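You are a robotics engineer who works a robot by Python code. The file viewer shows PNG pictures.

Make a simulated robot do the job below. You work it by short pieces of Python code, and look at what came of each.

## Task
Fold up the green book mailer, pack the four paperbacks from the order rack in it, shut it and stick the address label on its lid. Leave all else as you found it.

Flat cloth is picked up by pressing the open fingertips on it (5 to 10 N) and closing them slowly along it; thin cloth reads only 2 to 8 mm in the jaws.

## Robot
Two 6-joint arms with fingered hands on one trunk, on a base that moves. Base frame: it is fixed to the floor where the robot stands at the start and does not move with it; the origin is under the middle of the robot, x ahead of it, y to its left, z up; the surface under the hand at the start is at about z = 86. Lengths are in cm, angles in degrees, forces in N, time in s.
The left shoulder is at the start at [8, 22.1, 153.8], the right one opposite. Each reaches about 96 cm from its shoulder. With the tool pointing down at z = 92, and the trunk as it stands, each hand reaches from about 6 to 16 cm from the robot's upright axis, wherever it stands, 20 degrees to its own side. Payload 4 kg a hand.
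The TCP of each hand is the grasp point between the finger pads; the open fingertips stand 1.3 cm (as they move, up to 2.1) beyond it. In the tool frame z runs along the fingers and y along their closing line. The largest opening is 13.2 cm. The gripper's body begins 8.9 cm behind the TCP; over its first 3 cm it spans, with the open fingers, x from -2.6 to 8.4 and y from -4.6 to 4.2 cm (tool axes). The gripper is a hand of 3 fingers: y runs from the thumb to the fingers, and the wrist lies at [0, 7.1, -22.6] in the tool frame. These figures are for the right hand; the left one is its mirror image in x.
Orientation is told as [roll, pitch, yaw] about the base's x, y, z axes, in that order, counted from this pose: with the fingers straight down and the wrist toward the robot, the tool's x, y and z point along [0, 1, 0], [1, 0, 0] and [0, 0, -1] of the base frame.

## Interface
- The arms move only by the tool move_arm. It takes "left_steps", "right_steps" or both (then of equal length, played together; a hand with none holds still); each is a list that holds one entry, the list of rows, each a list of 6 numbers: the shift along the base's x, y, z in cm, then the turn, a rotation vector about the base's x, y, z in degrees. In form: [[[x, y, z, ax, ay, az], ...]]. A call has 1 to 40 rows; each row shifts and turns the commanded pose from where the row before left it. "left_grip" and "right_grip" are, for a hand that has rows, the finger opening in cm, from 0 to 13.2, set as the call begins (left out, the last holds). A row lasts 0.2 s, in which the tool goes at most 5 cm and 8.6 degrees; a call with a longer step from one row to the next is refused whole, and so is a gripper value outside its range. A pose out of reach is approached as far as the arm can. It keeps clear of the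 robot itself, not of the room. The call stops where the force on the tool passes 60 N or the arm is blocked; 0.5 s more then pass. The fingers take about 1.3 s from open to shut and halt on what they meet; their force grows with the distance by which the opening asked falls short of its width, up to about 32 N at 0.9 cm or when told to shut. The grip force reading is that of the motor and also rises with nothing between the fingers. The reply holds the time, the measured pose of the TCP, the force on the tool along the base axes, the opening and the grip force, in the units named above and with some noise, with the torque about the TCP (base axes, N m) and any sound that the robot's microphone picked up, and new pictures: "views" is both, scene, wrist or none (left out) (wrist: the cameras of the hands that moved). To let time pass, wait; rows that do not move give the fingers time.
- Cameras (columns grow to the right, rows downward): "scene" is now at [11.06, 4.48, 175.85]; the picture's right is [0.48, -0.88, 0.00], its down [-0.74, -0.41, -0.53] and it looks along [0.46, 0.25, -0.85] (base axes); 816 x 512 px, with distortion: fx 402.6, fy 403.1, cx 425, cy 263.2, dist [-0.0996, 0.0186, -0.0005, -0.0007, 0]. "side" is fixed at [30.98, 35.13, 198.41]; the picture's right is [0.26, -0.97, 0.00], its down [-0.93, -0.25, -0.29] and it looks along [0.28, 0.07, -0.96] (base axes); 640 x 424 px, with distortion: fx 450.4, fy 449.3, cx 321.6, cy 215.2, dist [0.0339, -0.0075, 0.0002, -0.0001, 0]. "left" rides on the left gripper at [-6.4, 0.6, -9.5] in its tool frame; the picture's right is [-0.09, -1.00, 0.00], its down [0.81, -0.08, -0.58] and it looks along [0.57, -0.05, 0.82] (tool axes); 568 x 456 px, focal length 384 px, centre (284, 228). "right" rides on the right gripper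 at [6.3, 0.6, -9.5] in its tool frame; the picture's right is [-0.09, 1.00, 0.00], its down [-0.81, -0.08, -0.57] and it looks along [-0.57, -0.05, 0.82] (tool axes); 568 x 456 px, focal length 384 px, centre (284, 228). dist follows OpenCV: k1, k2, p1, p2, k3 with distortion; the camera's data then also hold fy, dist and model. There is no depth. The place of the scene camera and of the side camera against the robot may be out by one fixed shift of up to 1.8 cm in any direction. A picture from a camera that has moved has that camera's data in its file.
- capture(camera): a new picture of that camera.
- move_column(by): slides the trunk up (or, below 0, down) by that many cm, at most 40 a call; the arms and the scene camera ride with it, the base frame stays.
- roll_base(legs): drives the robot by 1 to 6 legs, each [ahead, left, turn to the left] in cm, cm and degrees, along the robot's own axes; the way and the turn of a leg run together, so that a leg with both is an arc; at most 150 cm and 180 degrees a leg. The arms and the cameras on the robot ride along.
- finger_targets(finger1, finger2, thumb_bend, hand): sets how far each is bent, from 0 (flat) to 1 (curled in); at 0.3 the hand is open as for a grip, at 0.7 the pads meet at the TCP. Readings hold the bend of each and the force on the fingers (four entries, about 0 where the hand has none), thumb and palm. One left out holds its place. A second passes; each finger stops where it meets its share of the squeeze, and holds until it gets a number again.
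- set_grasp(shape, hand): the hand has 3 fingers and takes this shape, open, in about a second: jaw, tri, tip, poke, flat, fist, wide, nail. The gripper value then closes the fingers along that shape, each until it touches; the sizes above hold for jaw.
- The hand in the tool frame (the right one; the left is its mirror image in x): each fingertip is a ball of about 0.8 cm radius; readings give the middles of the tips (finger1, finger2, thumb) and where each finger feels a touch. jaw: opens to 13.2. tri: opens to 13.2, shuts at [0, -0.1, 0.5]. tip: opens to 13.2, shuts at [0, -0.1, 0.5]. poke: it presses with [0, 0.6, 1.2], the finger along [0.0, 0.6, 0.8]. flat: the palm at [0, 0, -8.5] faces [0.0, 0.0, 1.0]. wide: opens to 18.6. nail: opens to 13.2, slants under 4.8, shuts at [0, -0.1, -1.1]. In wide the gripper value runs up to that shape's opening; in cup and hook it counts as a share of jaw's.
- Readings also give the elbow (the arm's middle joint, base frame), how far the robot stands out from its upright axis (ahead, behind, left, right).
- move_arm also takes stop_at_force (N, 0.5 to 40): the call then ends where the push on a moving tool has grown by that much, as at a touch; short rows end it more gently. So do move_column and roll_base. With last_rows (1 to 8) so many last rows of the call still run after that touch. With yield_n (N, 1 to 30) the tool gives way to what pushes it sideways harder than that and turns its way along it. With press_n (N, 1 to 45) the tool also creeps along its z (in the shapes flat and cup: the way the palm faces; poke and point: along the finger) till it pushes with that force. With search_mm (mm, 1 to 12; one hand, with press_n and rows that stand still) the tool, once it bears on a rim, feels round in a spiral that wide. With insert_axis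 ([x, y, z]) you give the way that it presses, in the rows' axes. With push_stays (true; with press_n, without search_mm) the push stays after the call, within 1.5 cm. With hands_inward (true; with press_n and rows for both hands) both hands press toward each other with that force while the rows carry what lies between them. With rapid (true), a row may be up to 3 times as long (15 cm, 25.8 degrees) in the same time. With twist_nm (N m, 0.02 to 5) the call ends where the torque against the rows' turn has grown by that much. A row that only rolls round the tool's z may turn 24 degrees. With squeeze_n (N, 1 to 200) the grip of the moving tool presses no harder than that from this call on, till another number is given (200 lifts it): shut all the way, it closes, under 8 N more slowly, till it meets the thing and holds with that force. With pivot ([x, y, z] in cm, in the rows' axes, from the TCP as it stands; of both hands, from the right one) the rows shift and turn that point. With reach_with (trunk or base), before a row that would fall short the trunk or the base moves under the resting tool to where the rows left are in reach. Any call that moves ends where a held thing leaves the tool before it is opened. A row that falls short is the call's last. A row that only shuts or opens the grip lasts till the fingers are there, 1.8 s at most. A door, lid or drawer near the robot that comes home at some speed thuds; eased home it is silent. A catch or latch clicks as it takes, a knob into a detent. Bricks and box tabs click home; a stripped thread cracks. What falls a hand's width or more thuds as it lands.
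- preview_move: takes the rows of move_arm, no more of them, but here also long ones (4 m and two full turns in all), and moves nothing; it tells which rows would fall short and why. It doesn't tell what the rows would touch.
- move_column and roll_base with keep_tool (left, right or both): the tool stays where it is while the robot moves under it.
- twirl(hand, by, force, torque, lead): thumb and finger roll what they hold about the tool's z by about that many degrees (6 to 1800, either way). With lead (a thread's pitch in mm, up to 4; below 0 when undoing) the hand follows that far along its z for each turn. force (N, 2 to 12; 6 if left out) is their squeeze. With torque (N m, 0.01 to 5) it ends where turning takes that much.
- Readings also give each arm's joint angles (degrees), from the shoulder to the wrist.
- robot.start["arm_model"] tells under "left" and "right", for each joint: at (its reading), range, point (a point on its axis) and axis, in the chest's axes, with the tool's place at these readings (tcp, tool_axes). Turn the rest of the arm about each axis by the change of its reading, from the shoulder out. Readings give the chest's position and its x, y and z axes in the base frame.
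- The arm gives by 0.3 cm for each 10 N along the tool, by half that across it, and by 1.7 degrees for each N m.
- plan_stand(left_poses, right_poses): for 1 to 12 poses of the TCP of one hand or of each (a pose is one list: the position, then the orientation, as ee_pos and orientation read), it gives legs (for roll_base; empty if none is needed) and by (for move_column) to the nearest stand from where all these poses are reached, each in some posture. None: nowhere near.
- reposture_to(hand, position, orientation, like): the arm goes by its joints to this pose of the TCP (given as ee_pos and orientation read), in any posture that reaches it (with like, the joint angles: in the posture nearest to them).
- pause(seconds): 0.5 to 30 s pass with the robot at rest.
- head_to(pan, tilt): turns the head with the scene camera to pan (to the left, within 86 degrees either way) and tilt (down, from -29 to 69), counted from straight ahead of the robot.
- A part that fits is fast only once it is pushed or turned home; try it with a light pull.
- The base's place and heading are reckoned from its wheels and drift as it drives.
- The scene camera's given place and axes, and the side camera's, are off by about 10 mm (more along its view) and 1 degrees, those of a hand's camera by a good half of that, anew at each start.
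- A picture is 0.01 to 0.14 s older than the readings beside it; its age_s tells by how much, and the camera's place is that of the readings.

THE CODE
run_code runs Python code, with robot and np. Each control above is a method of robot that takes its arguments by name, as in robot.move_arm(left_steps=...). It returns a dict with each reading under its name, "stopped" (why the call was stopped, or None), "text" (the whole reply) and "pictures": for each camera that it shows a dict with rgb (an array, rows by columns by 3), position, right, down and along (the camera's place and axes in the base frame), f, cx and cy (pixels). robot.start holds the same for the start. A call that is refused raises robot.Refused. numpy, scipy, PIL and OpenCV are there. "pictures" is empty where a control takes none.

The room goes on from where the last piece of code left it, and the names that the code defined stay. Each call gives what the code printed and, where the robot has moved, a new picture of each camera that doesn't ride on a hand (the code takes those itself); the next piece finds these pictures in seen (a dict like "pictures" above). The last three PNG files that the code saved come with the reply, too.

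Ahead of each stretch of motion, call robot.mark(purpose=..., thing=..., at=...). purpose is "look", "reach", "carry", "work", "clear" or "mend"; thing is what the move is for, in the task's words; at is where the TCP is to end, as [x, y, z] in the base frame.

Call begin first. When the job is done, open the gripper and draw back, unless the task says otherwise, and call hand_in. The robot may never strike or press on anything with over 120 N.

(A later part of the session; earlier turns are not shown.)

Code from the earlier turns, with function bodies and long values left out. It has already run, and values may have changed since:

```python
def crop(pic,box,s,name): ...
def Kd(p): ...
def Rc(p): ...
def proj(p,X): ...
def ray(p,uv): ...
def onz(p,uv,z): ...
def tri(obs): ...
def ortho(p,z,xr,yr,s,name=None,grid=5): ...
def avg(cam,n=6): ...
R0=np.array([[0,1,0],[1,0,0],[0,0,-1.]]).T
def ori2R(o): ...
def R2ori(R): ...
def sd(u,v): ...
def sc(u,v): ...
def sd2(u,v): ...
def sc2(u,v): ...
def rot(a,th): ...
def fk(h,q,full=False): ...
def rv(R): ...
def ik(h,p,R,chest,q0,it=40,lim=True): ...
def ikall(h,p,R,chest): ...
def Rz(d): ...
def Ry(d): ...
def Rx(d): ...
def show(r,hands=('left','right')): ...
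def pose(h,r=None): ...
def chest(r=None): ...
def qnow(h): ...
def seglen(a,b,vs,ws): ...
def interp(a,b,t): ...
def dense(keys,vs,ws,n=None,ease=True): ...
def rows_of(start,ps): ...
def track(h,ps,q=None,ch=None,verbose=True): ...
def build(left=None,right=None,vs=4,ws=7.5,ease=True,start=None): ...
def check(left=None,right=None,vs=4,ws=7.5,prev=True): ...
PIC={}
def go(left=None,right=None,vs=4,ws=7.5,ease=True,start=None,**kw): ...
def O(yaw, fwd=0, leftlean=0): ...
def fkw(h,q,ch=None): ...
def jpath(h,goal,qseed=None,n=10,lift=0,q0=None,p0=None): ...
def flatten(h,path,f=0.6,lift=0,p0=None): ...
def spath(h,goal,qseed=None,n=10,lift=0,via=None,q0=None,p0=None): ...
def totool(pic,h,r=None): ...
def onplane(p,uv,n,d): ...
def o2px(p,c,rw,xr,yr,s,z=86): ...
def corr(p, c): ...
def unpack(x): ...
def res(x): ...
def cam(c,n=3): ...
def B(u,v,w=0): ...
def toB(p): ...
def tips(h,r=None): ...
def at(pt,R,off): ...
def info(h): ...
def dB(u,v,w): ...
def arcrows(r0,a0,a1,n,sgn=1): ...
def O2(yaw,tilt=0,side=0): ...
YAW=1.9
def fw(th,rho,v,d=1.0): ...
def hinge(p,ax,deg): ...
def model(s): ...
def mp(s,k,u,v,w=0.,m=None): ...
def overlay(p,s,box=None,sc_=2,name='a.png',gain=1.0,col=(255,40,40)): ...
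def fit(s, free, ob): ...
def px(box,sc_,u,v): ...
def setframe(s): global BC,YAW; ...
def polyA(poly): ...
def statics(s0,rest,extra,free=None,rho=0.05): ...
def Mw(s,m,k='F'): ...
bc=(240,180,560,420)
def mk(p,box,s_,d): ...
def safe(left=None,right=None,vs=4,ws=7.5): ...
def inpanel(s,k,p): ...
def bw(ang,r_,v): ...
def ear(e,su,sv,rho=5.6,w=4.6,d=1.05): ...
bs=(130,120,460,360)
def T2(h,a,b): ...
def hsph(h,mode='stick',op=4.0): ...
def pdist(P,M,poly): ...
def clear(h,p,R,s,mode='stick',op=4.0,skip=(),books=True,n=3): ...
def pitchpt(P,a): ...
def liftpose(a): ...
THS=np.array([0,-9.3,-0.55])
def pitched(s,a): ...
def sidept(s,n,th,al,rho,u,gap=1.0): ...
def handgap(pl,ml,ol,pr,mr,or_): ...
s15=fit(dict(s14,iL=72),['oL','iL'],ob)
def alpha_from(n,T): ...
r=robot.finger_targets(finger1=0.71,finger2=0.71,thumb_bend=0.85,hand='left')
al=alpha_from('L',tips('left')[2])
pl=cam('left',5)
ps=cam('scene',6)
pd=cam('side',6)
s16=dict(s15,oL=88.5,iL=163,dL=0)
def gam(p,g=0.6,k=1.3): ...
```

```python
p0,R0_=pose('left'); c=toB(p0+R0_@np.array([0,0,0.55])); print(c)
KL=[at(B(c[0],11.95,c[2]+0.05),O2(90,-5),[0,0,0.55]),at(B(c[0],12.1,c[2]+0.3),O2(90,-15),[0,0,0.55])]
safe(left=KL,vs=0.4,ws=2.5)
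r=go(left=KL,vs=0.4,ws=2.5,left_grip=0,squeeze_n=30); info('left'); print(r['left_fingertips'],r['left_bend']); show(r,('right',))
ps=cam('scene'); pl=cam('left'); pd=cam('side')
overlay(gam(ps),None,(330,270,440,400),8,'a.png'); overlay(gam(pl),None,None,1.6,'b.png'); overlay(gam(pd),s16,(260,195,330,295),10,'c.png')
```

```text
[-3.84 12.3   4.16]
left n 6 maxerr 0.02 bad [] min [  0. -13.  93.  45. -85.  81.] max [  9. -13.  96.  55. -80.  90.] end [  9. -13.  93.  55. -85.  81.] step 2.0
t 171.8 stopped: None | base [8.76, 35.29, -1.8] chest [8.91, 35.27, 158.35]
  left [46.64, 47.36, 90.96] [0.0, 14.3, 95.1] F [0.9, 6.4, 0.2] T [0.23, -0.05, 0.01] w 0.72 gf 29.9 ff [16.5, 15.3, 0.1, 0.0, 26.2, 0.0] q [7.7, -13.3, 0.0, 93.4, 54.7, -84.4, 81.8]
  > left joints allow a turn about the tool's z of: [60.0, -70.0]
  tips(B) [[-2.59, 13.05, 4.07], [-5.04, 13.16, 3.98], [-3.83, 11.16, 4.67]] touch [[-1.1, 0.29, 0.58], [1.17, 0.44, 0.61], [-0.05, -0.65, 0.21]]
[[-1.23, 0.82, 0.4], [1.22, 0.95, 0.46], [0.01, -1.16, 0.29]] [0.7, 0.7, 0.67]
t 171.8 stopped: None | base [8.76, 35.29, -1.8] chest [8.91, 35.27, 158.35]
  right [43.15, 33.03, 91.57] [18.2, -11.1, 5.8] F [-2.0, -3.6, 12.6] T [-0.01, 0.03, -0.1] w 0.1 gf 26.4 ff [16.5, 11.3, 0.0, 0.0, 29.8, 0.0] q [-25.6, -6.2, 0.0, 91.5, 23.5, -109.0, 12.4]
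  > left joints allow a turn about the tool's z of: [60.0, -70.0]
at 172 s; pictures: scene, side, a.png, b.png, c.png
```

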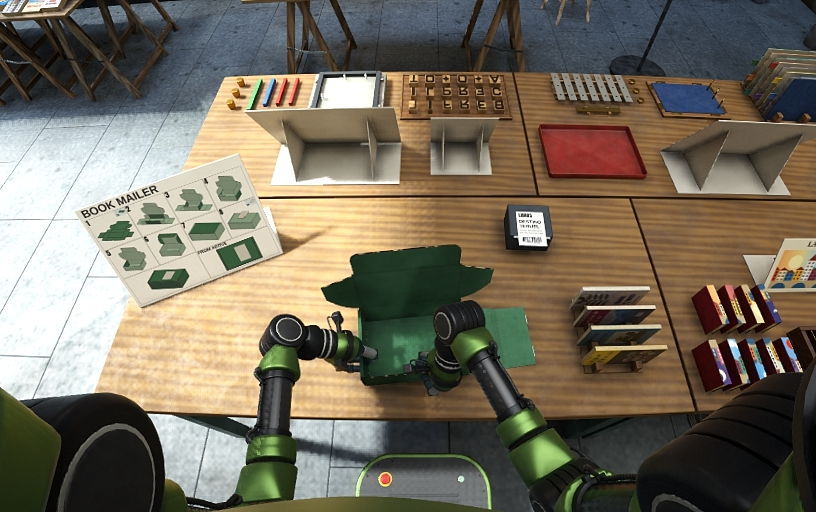

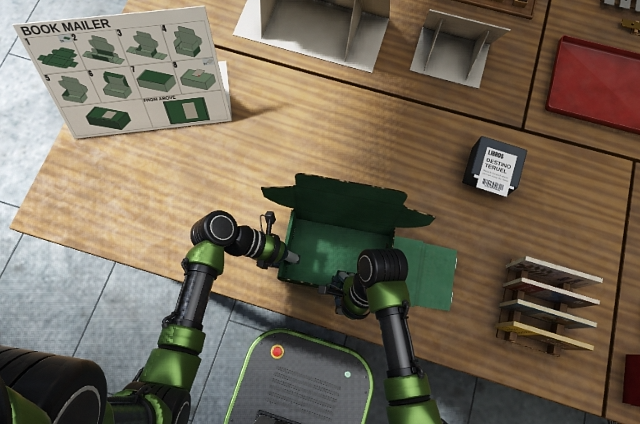

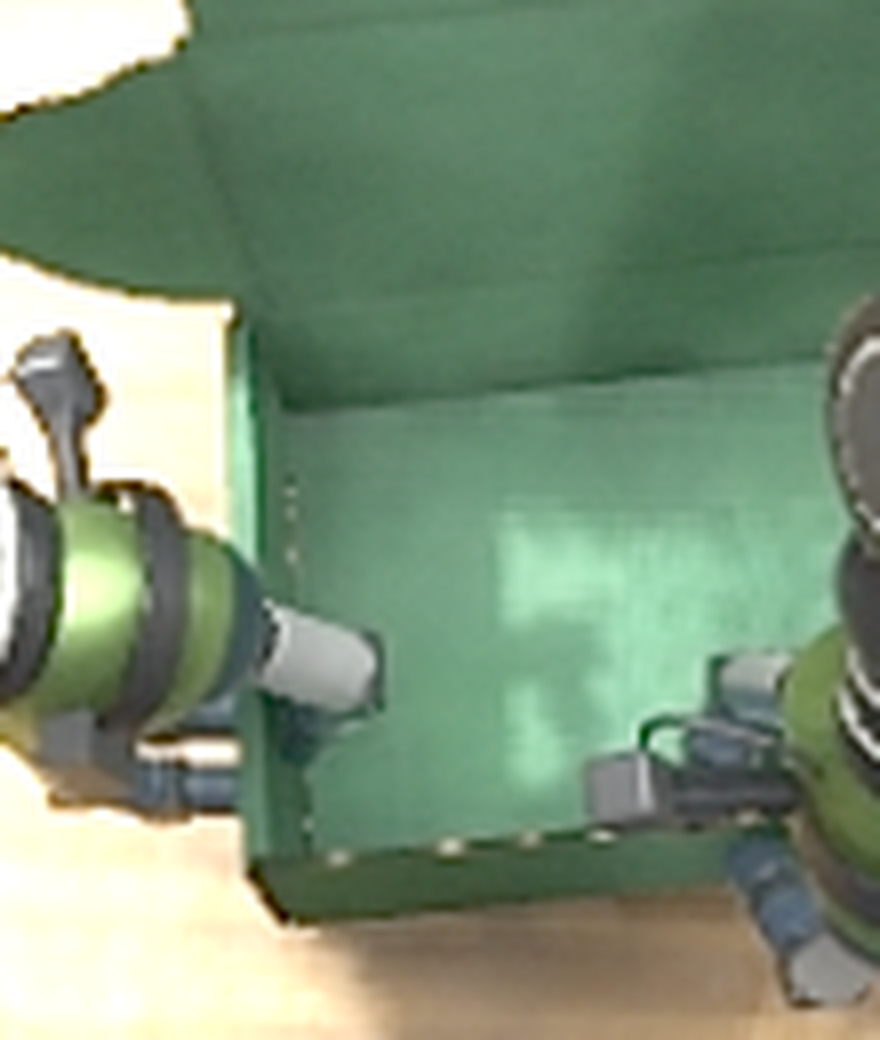

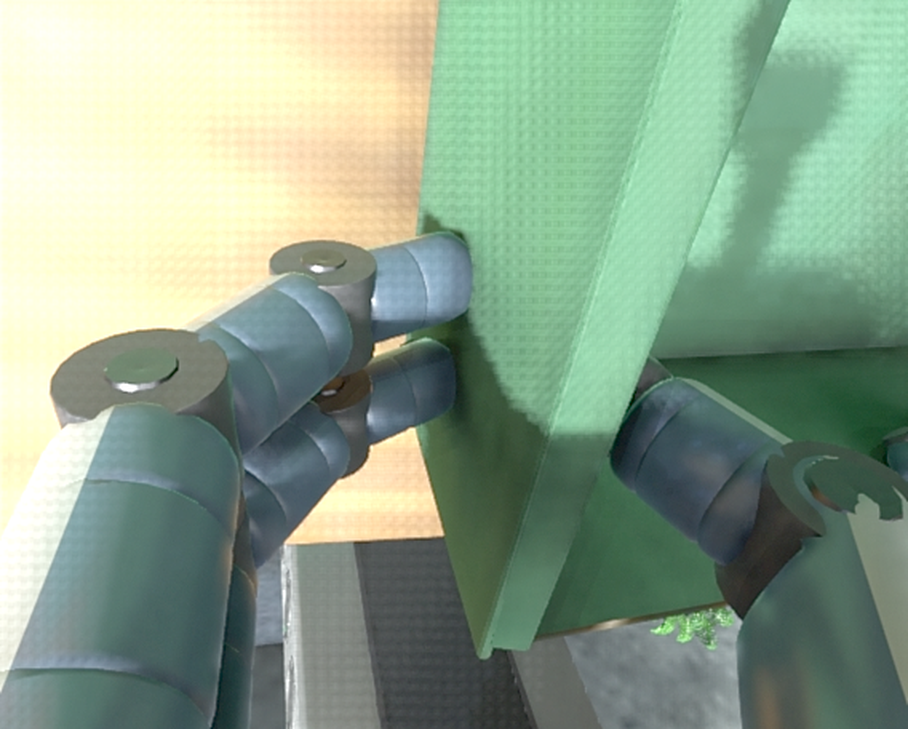

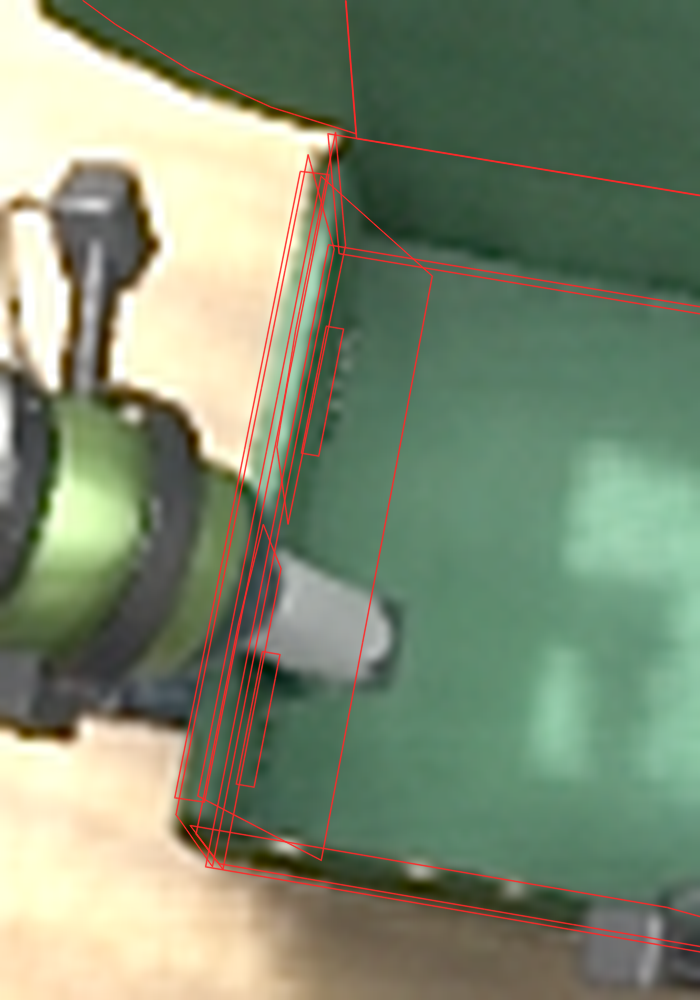

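```python
p0,R0_=pose('left'); c=toB(p0+R0_@np.array([0,0,0.4])); print(c)
KL=[at(B(c[0],12.25,c[2]-0.2),O2(90,-6),[0,0,0.4]),at(B(c[0],12.3,c[2]-0.4),O2(90,3),[0,0,0.4])]
safe(left=KL,vs=0.4,ws=3)
r=go(left=KL,vs=0.4,ws=3); info('left'); print(r['left_fingertips'],r['left_bend']); show(r,('right',))
ps=cam('scene'); pl=cam('left'); pd=cam('side')
overlay(gam(ps),None,(330,270,440,400),8,'a.png'); overlay(gam(pl),None,None,1.6,'b.png'); overlay(gam(pd),None,(260,195,330,295),10,'c.png')
```

```text
[-3.82 12.26  4.27]
left n 7 maxerr 0.02 bad [] min [ -5. -13.  93.  37. -84.  82.] max [  7. -13.  96.  53. -78.  96.] end [ -5. -13.  96.  37. -78.  96.] step 3.0
t 173.7 stopped: None | base [8.76, 35.29, -1.8] chest [8.93, 35.21, 158.35]
  left [46.78, 47.29, 90.9] [0.1, -2.3, 95.2] F [2.4, 3.4, 0.1] T [0.01, 0.0, 0.02] w 0.73 gf 30.0 ff [14.6, 15.2, 0.0, 0.0, 27.2, 0.0] q [-5.1, -13.1, 0.0, 97.6, 37.6, -78.1, 96.6]
  > left joints allow a turn about the tool's z of: [60.0, -60.0]
  tips(B) [[-2.47, 13.07, 4.15], [-4.91, 13.24, 4.18], [-3.66, 11.3, 4.28]] touch [[-1.12, 0.29, 0.48], [1.2, 0.33, 0.45], [0.02, -0.63, 0.33]]
[[-1.22, 0.77, 0.48], [1.22, 0.95, 0.46], [-0.03, -0.99, 0.28]] [0.7, 0.7, 0.67]
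t 173.7 stopped: None | base [8.76, 35.29, -1.8] chest [8.93, 35.21, 158.35]
  right [43.25, 33.12, 91.56] [18.3, -11.0, 5.8] F [-0.2, -2.6, 12.3] T [0.02, 0.06, -0.13] w 0.1 gf 26.0 ff [16.8, 11.4, 0.1, 0.1, 28.9, 0.0] q [-25.6, -6.1, 0.0, 91.4, 23.5, -109.0, 12.4]
  > left joints allow a turn about the tool's z of: [60.0, -60.0]
at 174 s; pictures: scene, side, a.png, b.png, c.png
```

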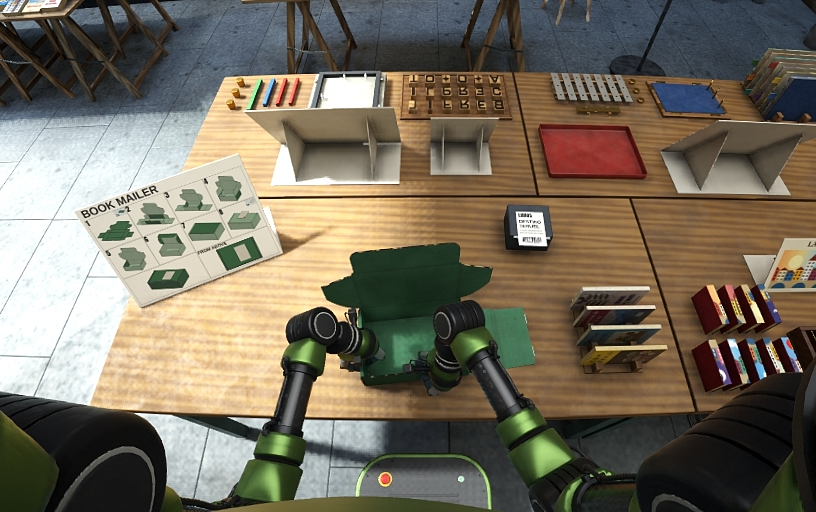

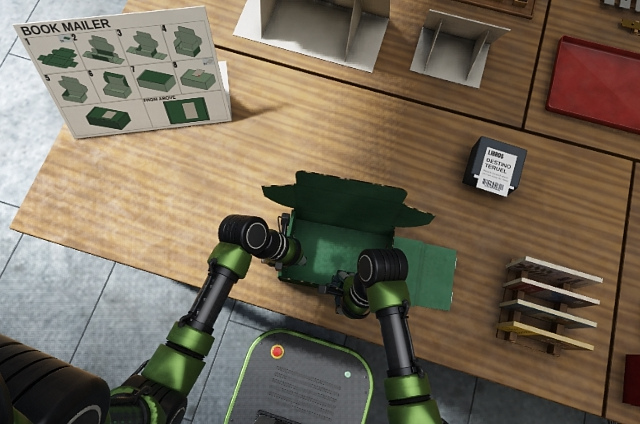

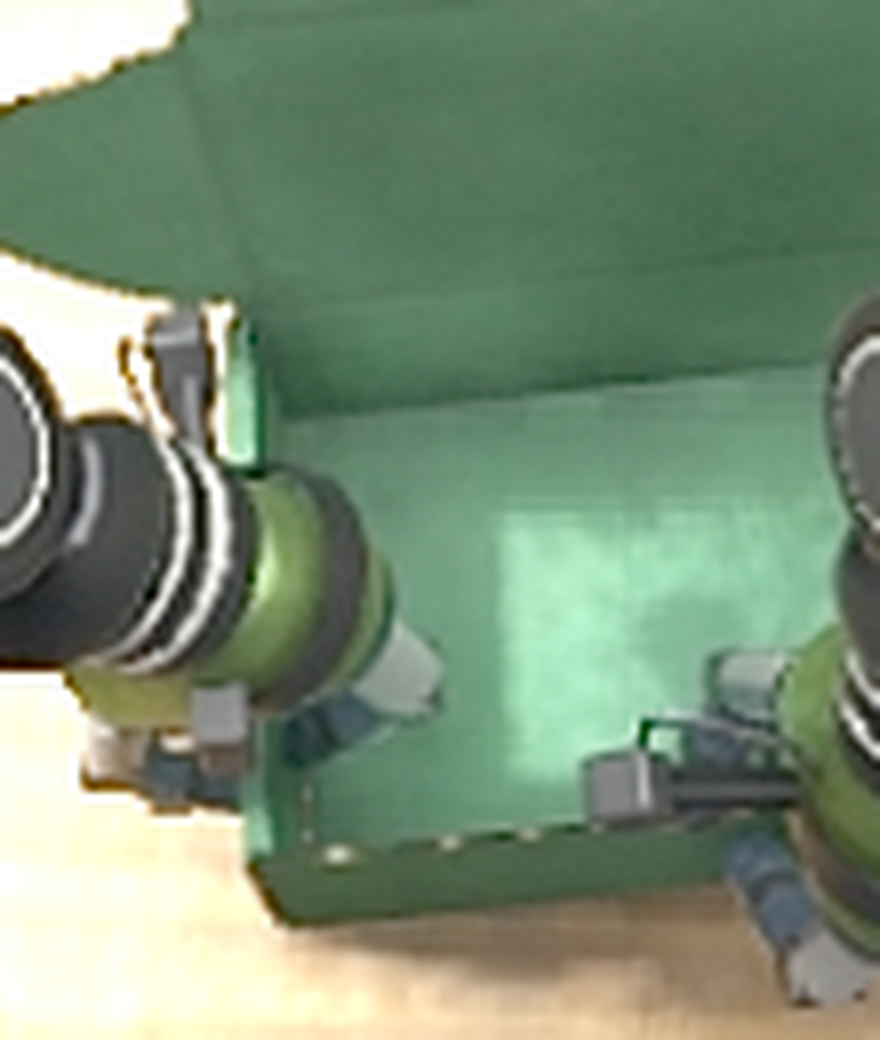

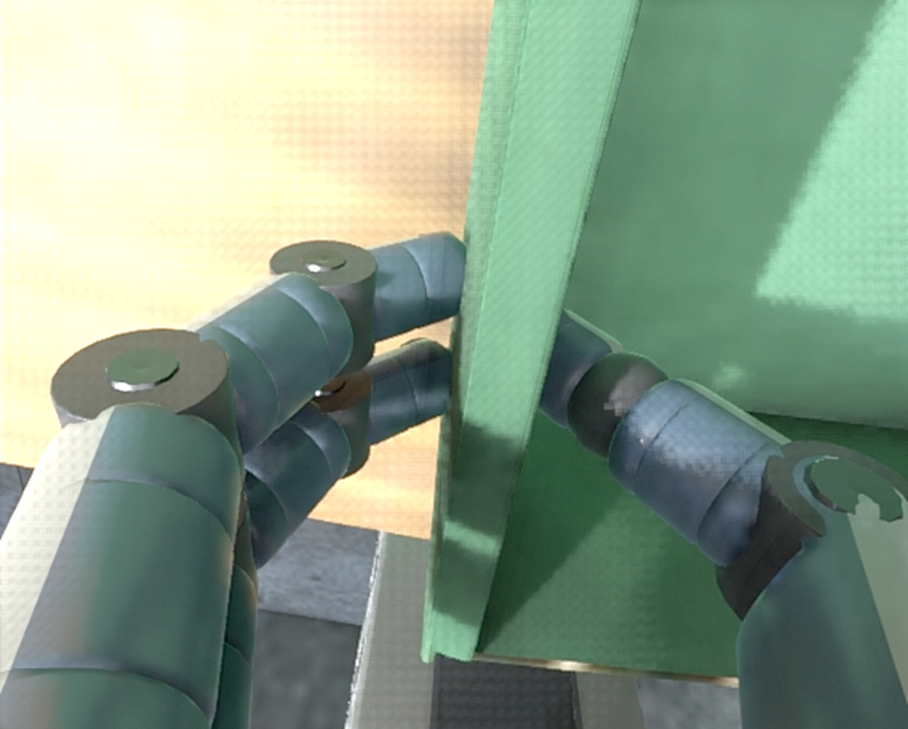

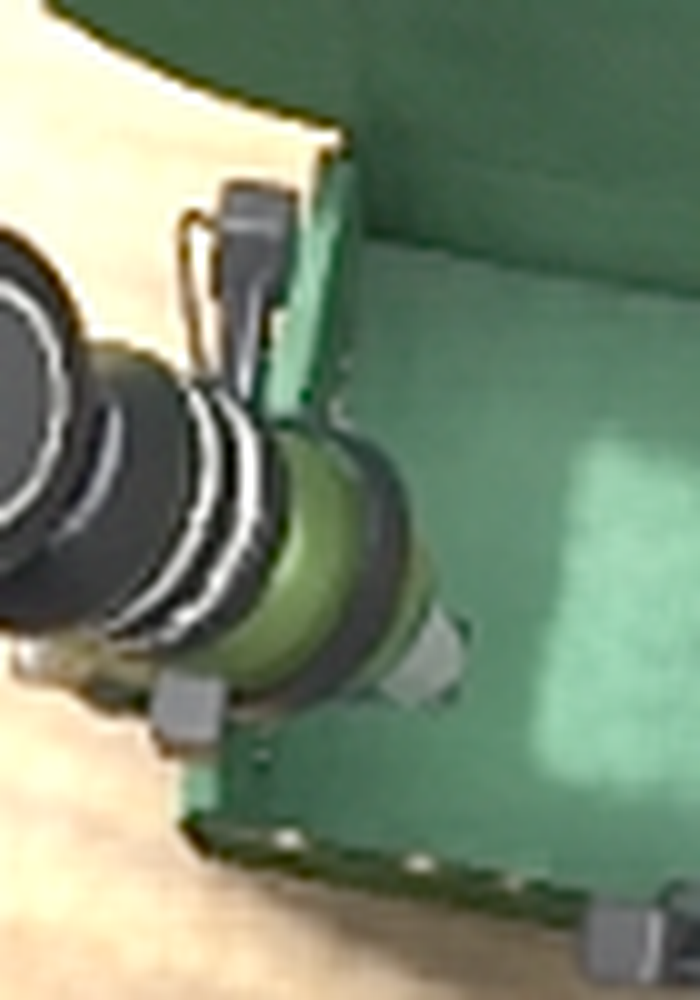

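```python
print(r['text']); print([k for k in r.keys()])
overlay(ps,dict(s16,oL=90,iL=180),bc,4,'a.png',1.2); overlay(pd,dict(s16,oL=90,iL=180),bs,3.5,'b.png',1.3)
overlay(gam(pl),None,(240,300,380,440),8,'c.png')
```

```text
clock: 173.7
left_ee_pos: [46.78, 47.29, 90.9]
left_orientation: [0.1, -2.3, 95.2]
left_contact_force: [2.4, 3.4, 0.1]
left_wrist_torque: [0.01, 0.0, 0.02]
left_width: 0.73
left_finger_force: 30.0
left_shape: jaw
left_bend: [0.7, 0.7, 0.67]
left_finger forces: [14.6, 15.2, 0.0, 0.0, 27.2, 0.0]
left_fingertips: [[-1.22, 0.77, 0.48], [1.22, 0.95, 0.46], [-0.03, -0.99, 0.28]]
left_touch: [[-1.12, 0.29, 0.48], [1.2, 0.33, 0.45], [0.02, -0.63, 0.33]]
left_joint angles: [-5.1, -13.1, 0.0, 97.6, 37.6, -78.1, 96.6]
left_elbow: [12.64, 57.67, 120.75]
right_ee_pos: [43.25, 33.12, 91.56]
right_orientation: [18.3, -11.0, 5.8]
right_contact_force: [-0.2, -2.6, 12.3]
right_still pressing with: 12
right_wrist_torque: [0.02, 0.06, -0.13]
right_width: 0.1
right_finger_force: 26.0
right_shape: jaw
right_bend: [0.7, 0.71, 0.7]
right_finger forces: [16.8, 11.4, 0.1, 0.1, 28.9, 0.0]
right_fingertips: [[1.22, 0.89, 0.39], [-1.2, 0.69, 0.36], [0.03, -0.61, 0.36]]
right_touch: [[1.21, 0.47, 0.27], [-1.14, 0.22, 0.31], [-0.01, 0.0, 0.44]]
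right_joint angles: [-25.6, -6.1, 0.0, 91.4, 23.5, -109.0, 12.4]
right_elbow: [15.67, 12.63, 120.26]
left joints allow a turn about the tool's z of: [60.0, -60.0]
trunk travel left (down, up): [-83.7, 0.3]
robot x, y, heading: [8.76, 35.29, -1.8]
stands out: [46.6, 29.0, 29.9, 31.6]
chest position: [8.93, 35.21, 158.35]
chest axes: [[0.9992, -0.0395, -0.0007], [0.0395, 0.9992, -0.0002], [0.0007, 0.0002, 1.0]]
head pan, tilt: [-0.1, 58.0]
['stopped', 'text', 'clock', 'left_ee_pos', 'left_orientation', 'left_contact_force', 'left_wrist_torque', 'left_width', 'left_finger_force', 'left_shape', 'left_bend', 'left_finger forces', 'left_fingertips', 'left_touch', 'left_joint angles', 'left_elbow', 'right_ee_pos', 'right_orientation', 'right_contact_force', 'right_still pressing with', 'right_wrist_torque', 'right_width', 'right_finger_force', 'right_shape', 'right_bend', 'right_finger forces', 'right_fingertips', 'right_touch', 'right_joint angles', 'right_elbow', "left joints allow a turn about the tool's z of", 'trunk travel left (down, up)', 'robot x, y, heading', 'stands out', 'chest position', 'chest axes', 'head pan, tilt', 'pictures']
at 174 s; pictures: a.png, b.png, c.png
```

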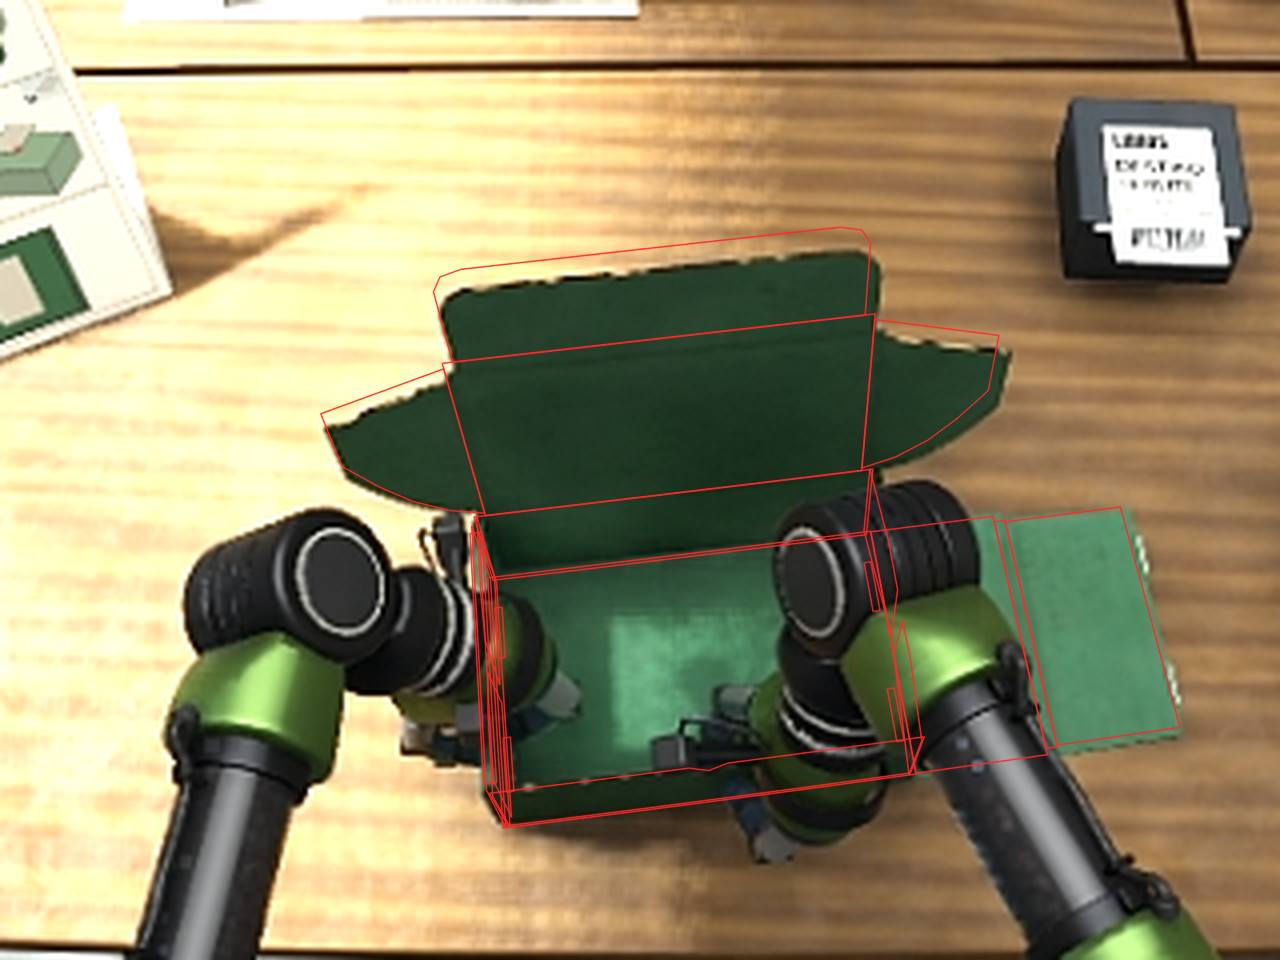

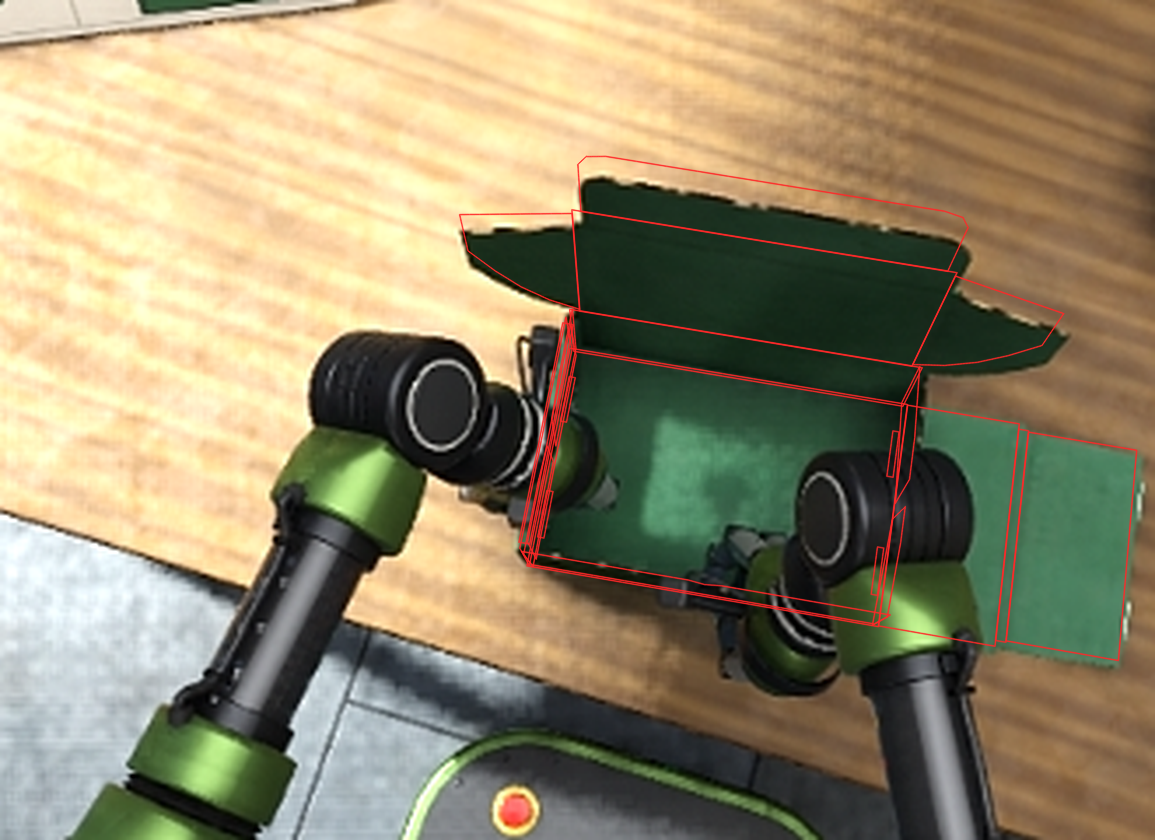

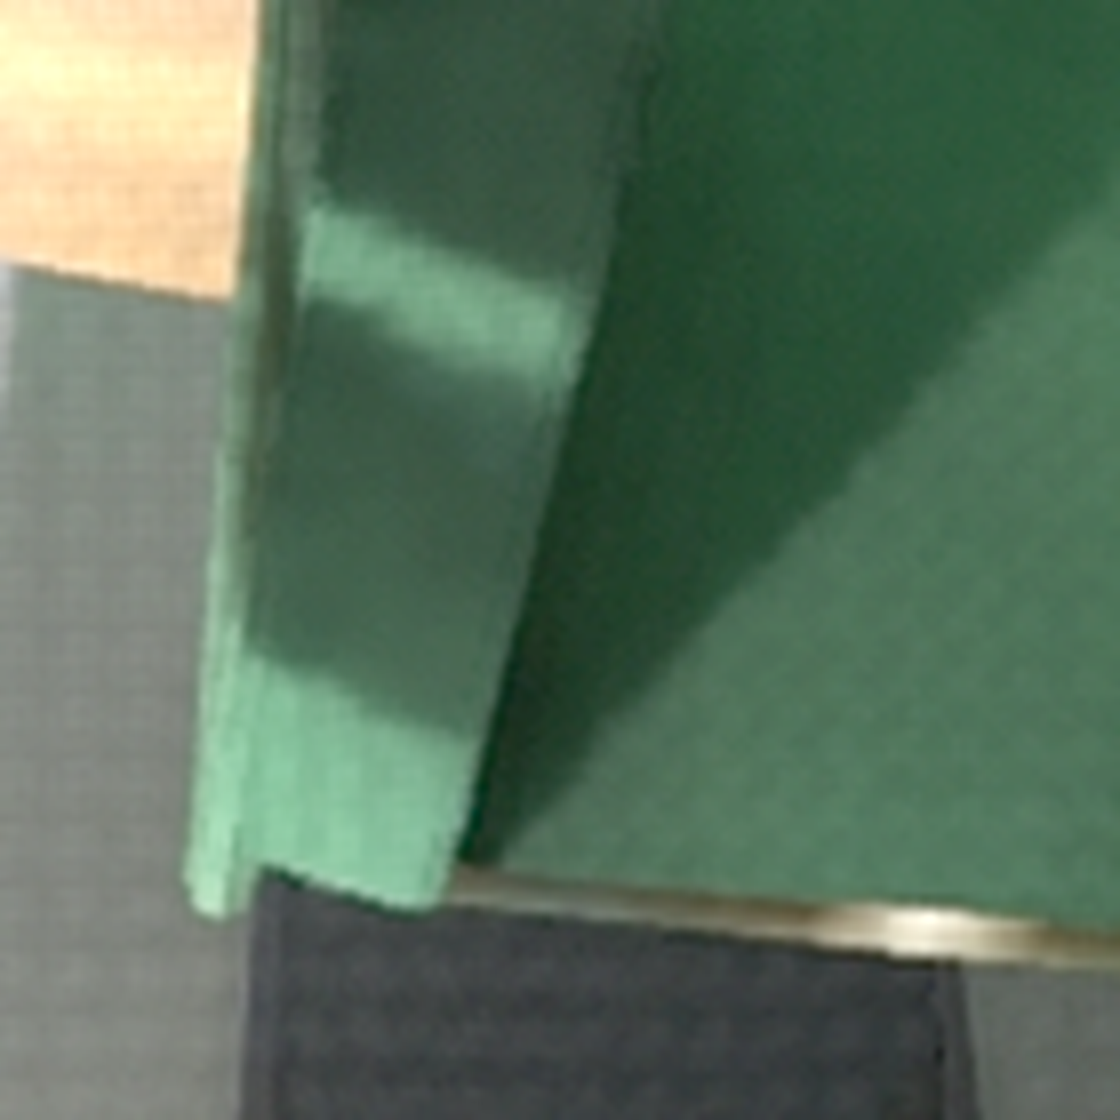

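```python
p0,R0_=pose('left'); c=toB(p0+R0_@np.array([0,0,0.4])); print(c)
KL=[at(B(c[0]-0.1,c[1]+0.1,c[2]-0.1),O2(90,11),[0,0,0.4])]
D,stp=build(KL,None,0.4,2)
print(handgap(KL[-1],'jaw',2,pose('right'),'jaw',2),clear('left',*KL[-1],dict(s16,B=88,oL=90,iL=180),'jaw',3,skip=('oL','iL','bL','eFL','eBL')))
rows=stp['left_steps'][0]+[[0]*6]*2
r=robot.move_arm(left_steps=[rows],press_n=10,insert_axis=[0,0,-1]); show(r,('left','right')); info('left'); print(r['left_fingertips'])
ps=cam('scene'); pl=cam('left'); pd=cam('side')
overlay(gam(ps),None,(330,270,440,400),8,'a.png'); overlay(gam(pl),None,None,1.6,'b.png'); overlay(gam(pl),None,(240,300,380,440),8,'c.png')
```

```text
[-3.69 12.29  4.2 ]
(5.0, 'palm', 'cam') [('base:thumb', 2.7), ('table:thumb', 3.0), ('F:fing', 3.1)]
t 175.6 stopped: None | base [8.76, 35.29, -1.8] chest [8.92, 35.18, 158.35]
  left [46.89, 47.12, 90.77] [-0.1, -10.7, 95.2] F [5.2, 1.8, 9.8] T [-0.1, 0.0, -0.03] w 0.78 gf 29.8 ff [16.1, 18.6, 0.1, 0.0, 33.0, 0.0] q [-11.6, -11.8, 0.0, 97.3, 28.3, -76.6, 104.3]
  right [43.26, 33.12, 91.57] [18.3, -11.0, 5.8] F [-1.5, -1.6, 12.3] T [-0.01, 0.08, -0.08] w 0.1 gf 25.8 ff [16.8, 11.4, 0.0, 0.0, 28.4, 0.1] q [-25.6, -6.0, 0.0, 91.4, 23.5, -108.9, 12.4]
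  > left joints allow a turn about the tool's z of: [60.0, -50.0]
  > heard: click, click
  tips(B) [[-2.38, 13.09, 4.11], [-4.81, 13.11, 4.19], [-3.54, 11.02, 4.1]] touch [[-1.11, 0.39, 0.44], [1.21, 0.39, 0.45], [-0.06, -0.59, 0.32]]
[[-1.21, 0.91, 0.54], [1.22, 0.95, 0.46], [-0.05, -1.13, 0.16]]
at 176 s; pictures: scene, side, a.png, b.png, c.png
```

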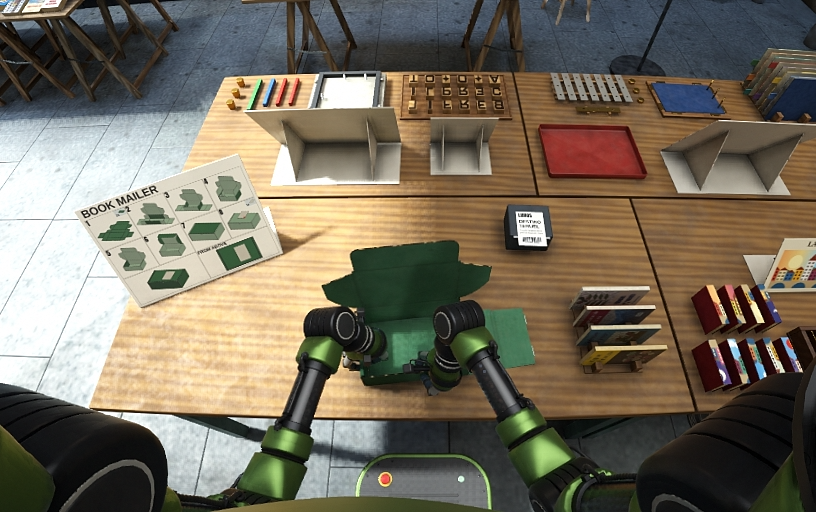

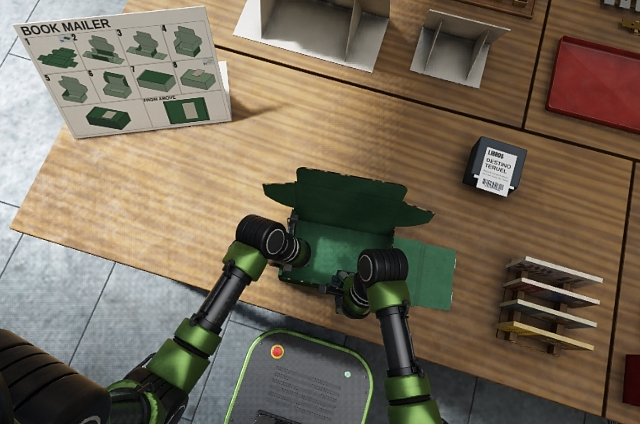

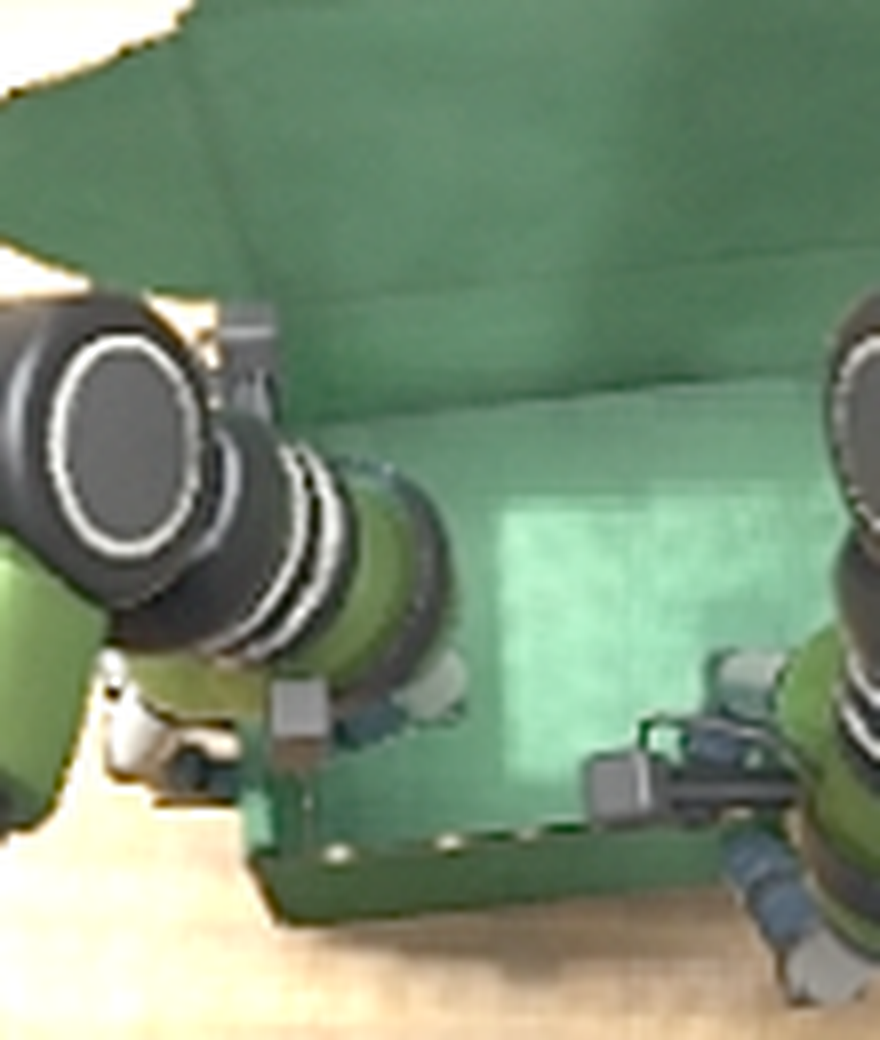

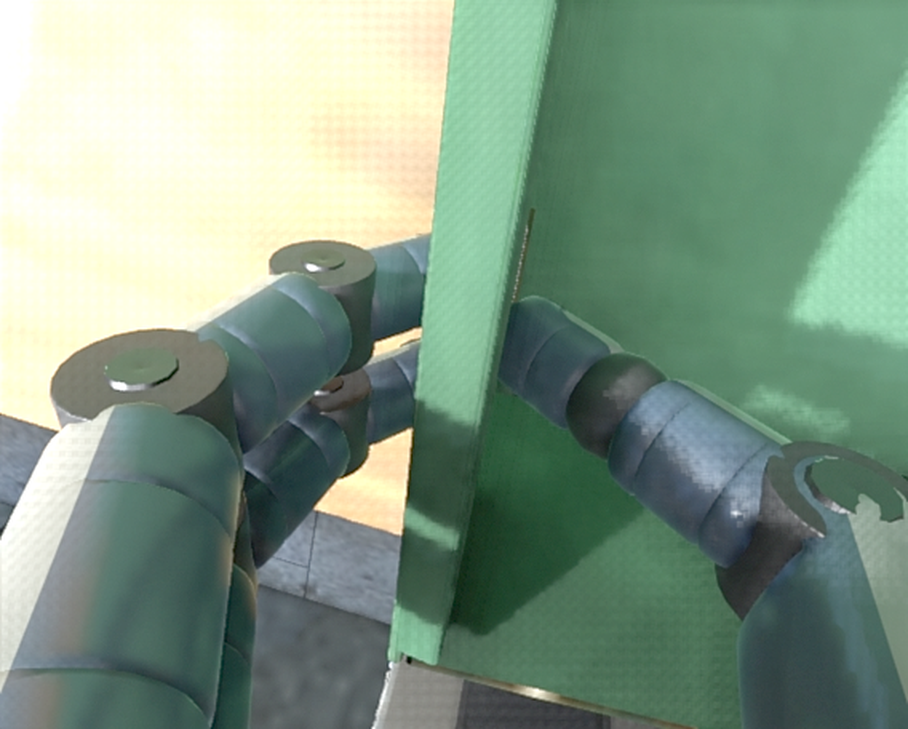

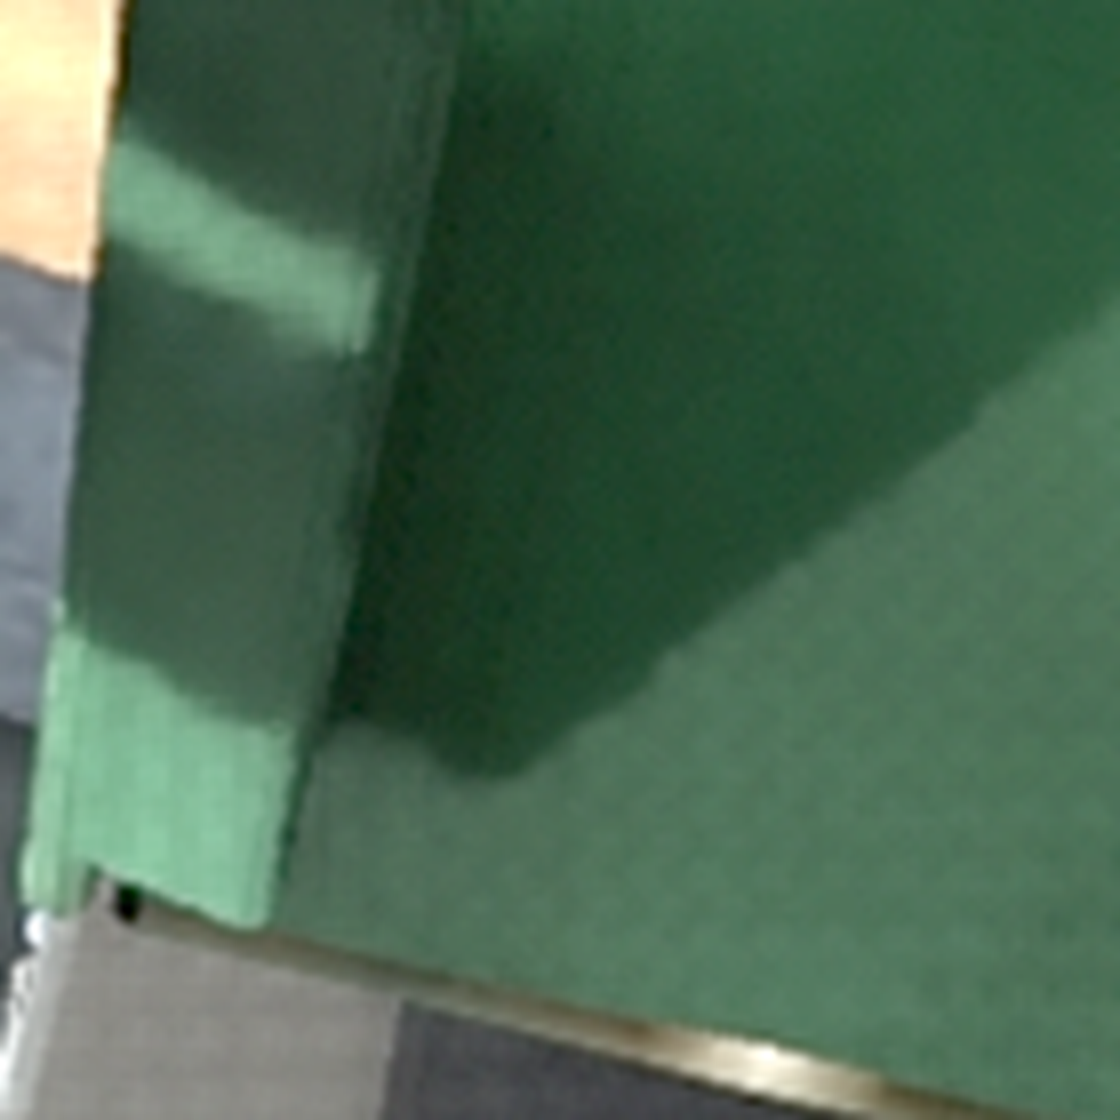

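```python
def go2(Dl=None,Dr=None,preview=False,**kw):
    n=max(len(d) for d in (Dl,Dr) if d is not None); st={}
    for h,D in (('left',Dl),('right',Dr)):
        if D is None: continue
        D=list(D)+[D[-1]]*(n-len(D)); st[h+'_steps']=[rows_of(pose(h),D)]
        if preview: track(h,D)
    if preview:
        t=robot.preview_move(**st)['text']
        if 'every row is in reach' not in t: print(t); raise RuntimeError('not in reach')
        return
    r=robot.move_arm(**st,**kw); show(r,tuple(k[:-6] for k in st)); PIC.update(r['pictures']); return r
s17=dict(s16,oL=90,iL=180,F=89,B=87,x=s16['x']+0.1,y=s16['y']-0.2,yaw=4.7)
overlay(ps,s17,bc,4,'a.png',1.2); overlay(pd,s17,bs,3.5,'b.png',1.3)
setframe(s17)
pR,RR=pose('right'); pL,RL=pose('left')
SH=np.array([-0.5,8.0,0])
s18=dict(s17,x=s17['x']+SH[0],y=s17['y']+SH[1])
up=(pR-RR[:,2]*5.6+np.array(dB(0.7,0,0.3)),Rz(YAW)@Ry(-19)@Rx(18)@R0)
KR=[up,(B(-8,-9,11.6),O(-25,19,18)),(B(-6.5,-19,11),O(-62,9,15)),at(B(-5.3,-32.4,5.0)+SH,O2(-92,-6),THS)]
Dr=[(pR,RR)]+dense([(pR,RR)]+KR,4,8)
Dl=[(pL,RL)]*4+dense([(pL,RL),(pL+[0,0,0.3],RL),(pL+SH+[0,0,0.3],RL)],1.2,5)
print(len(Dr),len(Dl))
for i,(p,R) in enumerate(Dr):
    d=Dl[min(i,len(Dl)-1)][0]-pL; print(i,toB(p).round(1),clear('right',p,R,dict(s17,x=s17['x']+d[0],y=s17['y']+d[1]),'jaw',5,n=2))
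print(clear('right',*at(B(-5.3,-31.8,1.2)+SH,O2(-92,-6),THS),s18,n=5))
go2(Dl,Dr,preview=True)
```

```text
17 12
0 [-8.5 -1.4  5.3] [('F:fing', 1.9), ('table:thumb', 3.6)]
1 [-8.6 -2.   7.1] [('F:fing', 1.8), ('table:thumb', 5.3)]
2 [-8.8 -3.1 10.6] [('F:thumb', 2.6), ('eFR:fing', 7.9)]
3 [-8.6 -4.5 11. ] [('F:thumb', 2.7), ('eFR:fing', 6.3)]
4 [-8.4 -6.  11.2] [('F:thumb', 2.6), ('eFR:fing', 4.6)]
5 [-8.2 -7.4 11.4] [('F:thumb', 2.6), ('eFR:fing', 2.8)]
6 [-8.  -8.8 11.6] [('F:thumb', 2.6), ('eFR:fing', 2.9)]
7 [ -7.7 -10.7  11.5] [('F:thumb', 2.5), ('eFR:thumb', 2.7)]
8 [ -7.4 -12.7  11.4] [('F:thumb', 3.7), ('eFR:thumb', 3.7)]
9 [ -7.1 -14.7  11.3] [('eFR:thumb', 6.0), ('F:thumb', 6.0)]
10 [ -6.8 -16.7  11.1] [('eFR:thumb', 8.6), ('F:thumb', 8.7)]
11 [ -6.5 -18.7  11. ] [('iR:fing', 8.9), ('table:fing', 9.2)]
12 [ -6.3 -21.9   9.5] [('table:fing', 7.7), ('iR:fing', 8.3)]
13 [ -6.1 -25.2   7.8] [('table:fing', 6.1), ('iR:thumb', 7.0)]
14 [ -5.8 -28.6   6.1] [('table:fing', 4.5), ('books:fing', 5.0)]
15 [ -5.6 -31.9   4.3] [('books:fing', 1.9), ('table:fing', 2.9)]
16 [ -5.5 -33.6   3.5] [('books:fing', 0.3), ('table:fing', 2.1)]
[('table:fing', 0.6), ('books:neck', 0.9), ('iR:thumb', 1.7), ('bR:thumb', 9.3), ('oR:thumb', 10.0)]
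left n 17 maxerr 0.01 bad [] min [-11. -14.  97.  29. -84.  90.] max [  4. -12.  99.  30. -77. 104.] end [  4. -14.  99.  30. -84.  90.] step 2.0
right n 17 maxerr 0.67 bad [11] min [ -26.  -15.   76.   21. -115.   13.] max [  29.    4.  108.   46. -106.   58.] end [  29.    4.   76.   38. -106.   58.] step 10.0
right hand would fall short: row 12 (row 12: joint 5 at its end (1 is at the shoulder); short by 1.2 cm and 4.0 degrees; another posture of the arm reaches the last pose; with reach_with the robot looks for a place from which the rows are in reach)
left fingertips at the last pose, as now bent (base frame): [[47.2, 56.4, 90.3], [44.8, 56.1, 90.3], [46.2, 54.2, 90.2]]
right fingertips at the last pose, as now bent (base frame): [[50.2, 0.5, 88.9], [47.8, 0.5, 88.9], [48.9, 1.9, 89.1]]
Traceback (most recent call last):
  File "code92", line 26, in <module>
    go2(Dl,Dr,preview=True)
    ~~~^^^^^^^^^^^^^^^^^^^^
  File "code92", line 9, in go2
    if 'every row is in reach' not in t: print(t); raise RuntimeError('not in reach')
                                                   ^^^^^^^^^^^^^^^^^^^^^^^^^^^^^^^^^^
RuntimeError: not in reach
at 176 s; pictures: scene, side, a.png, b.png
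```

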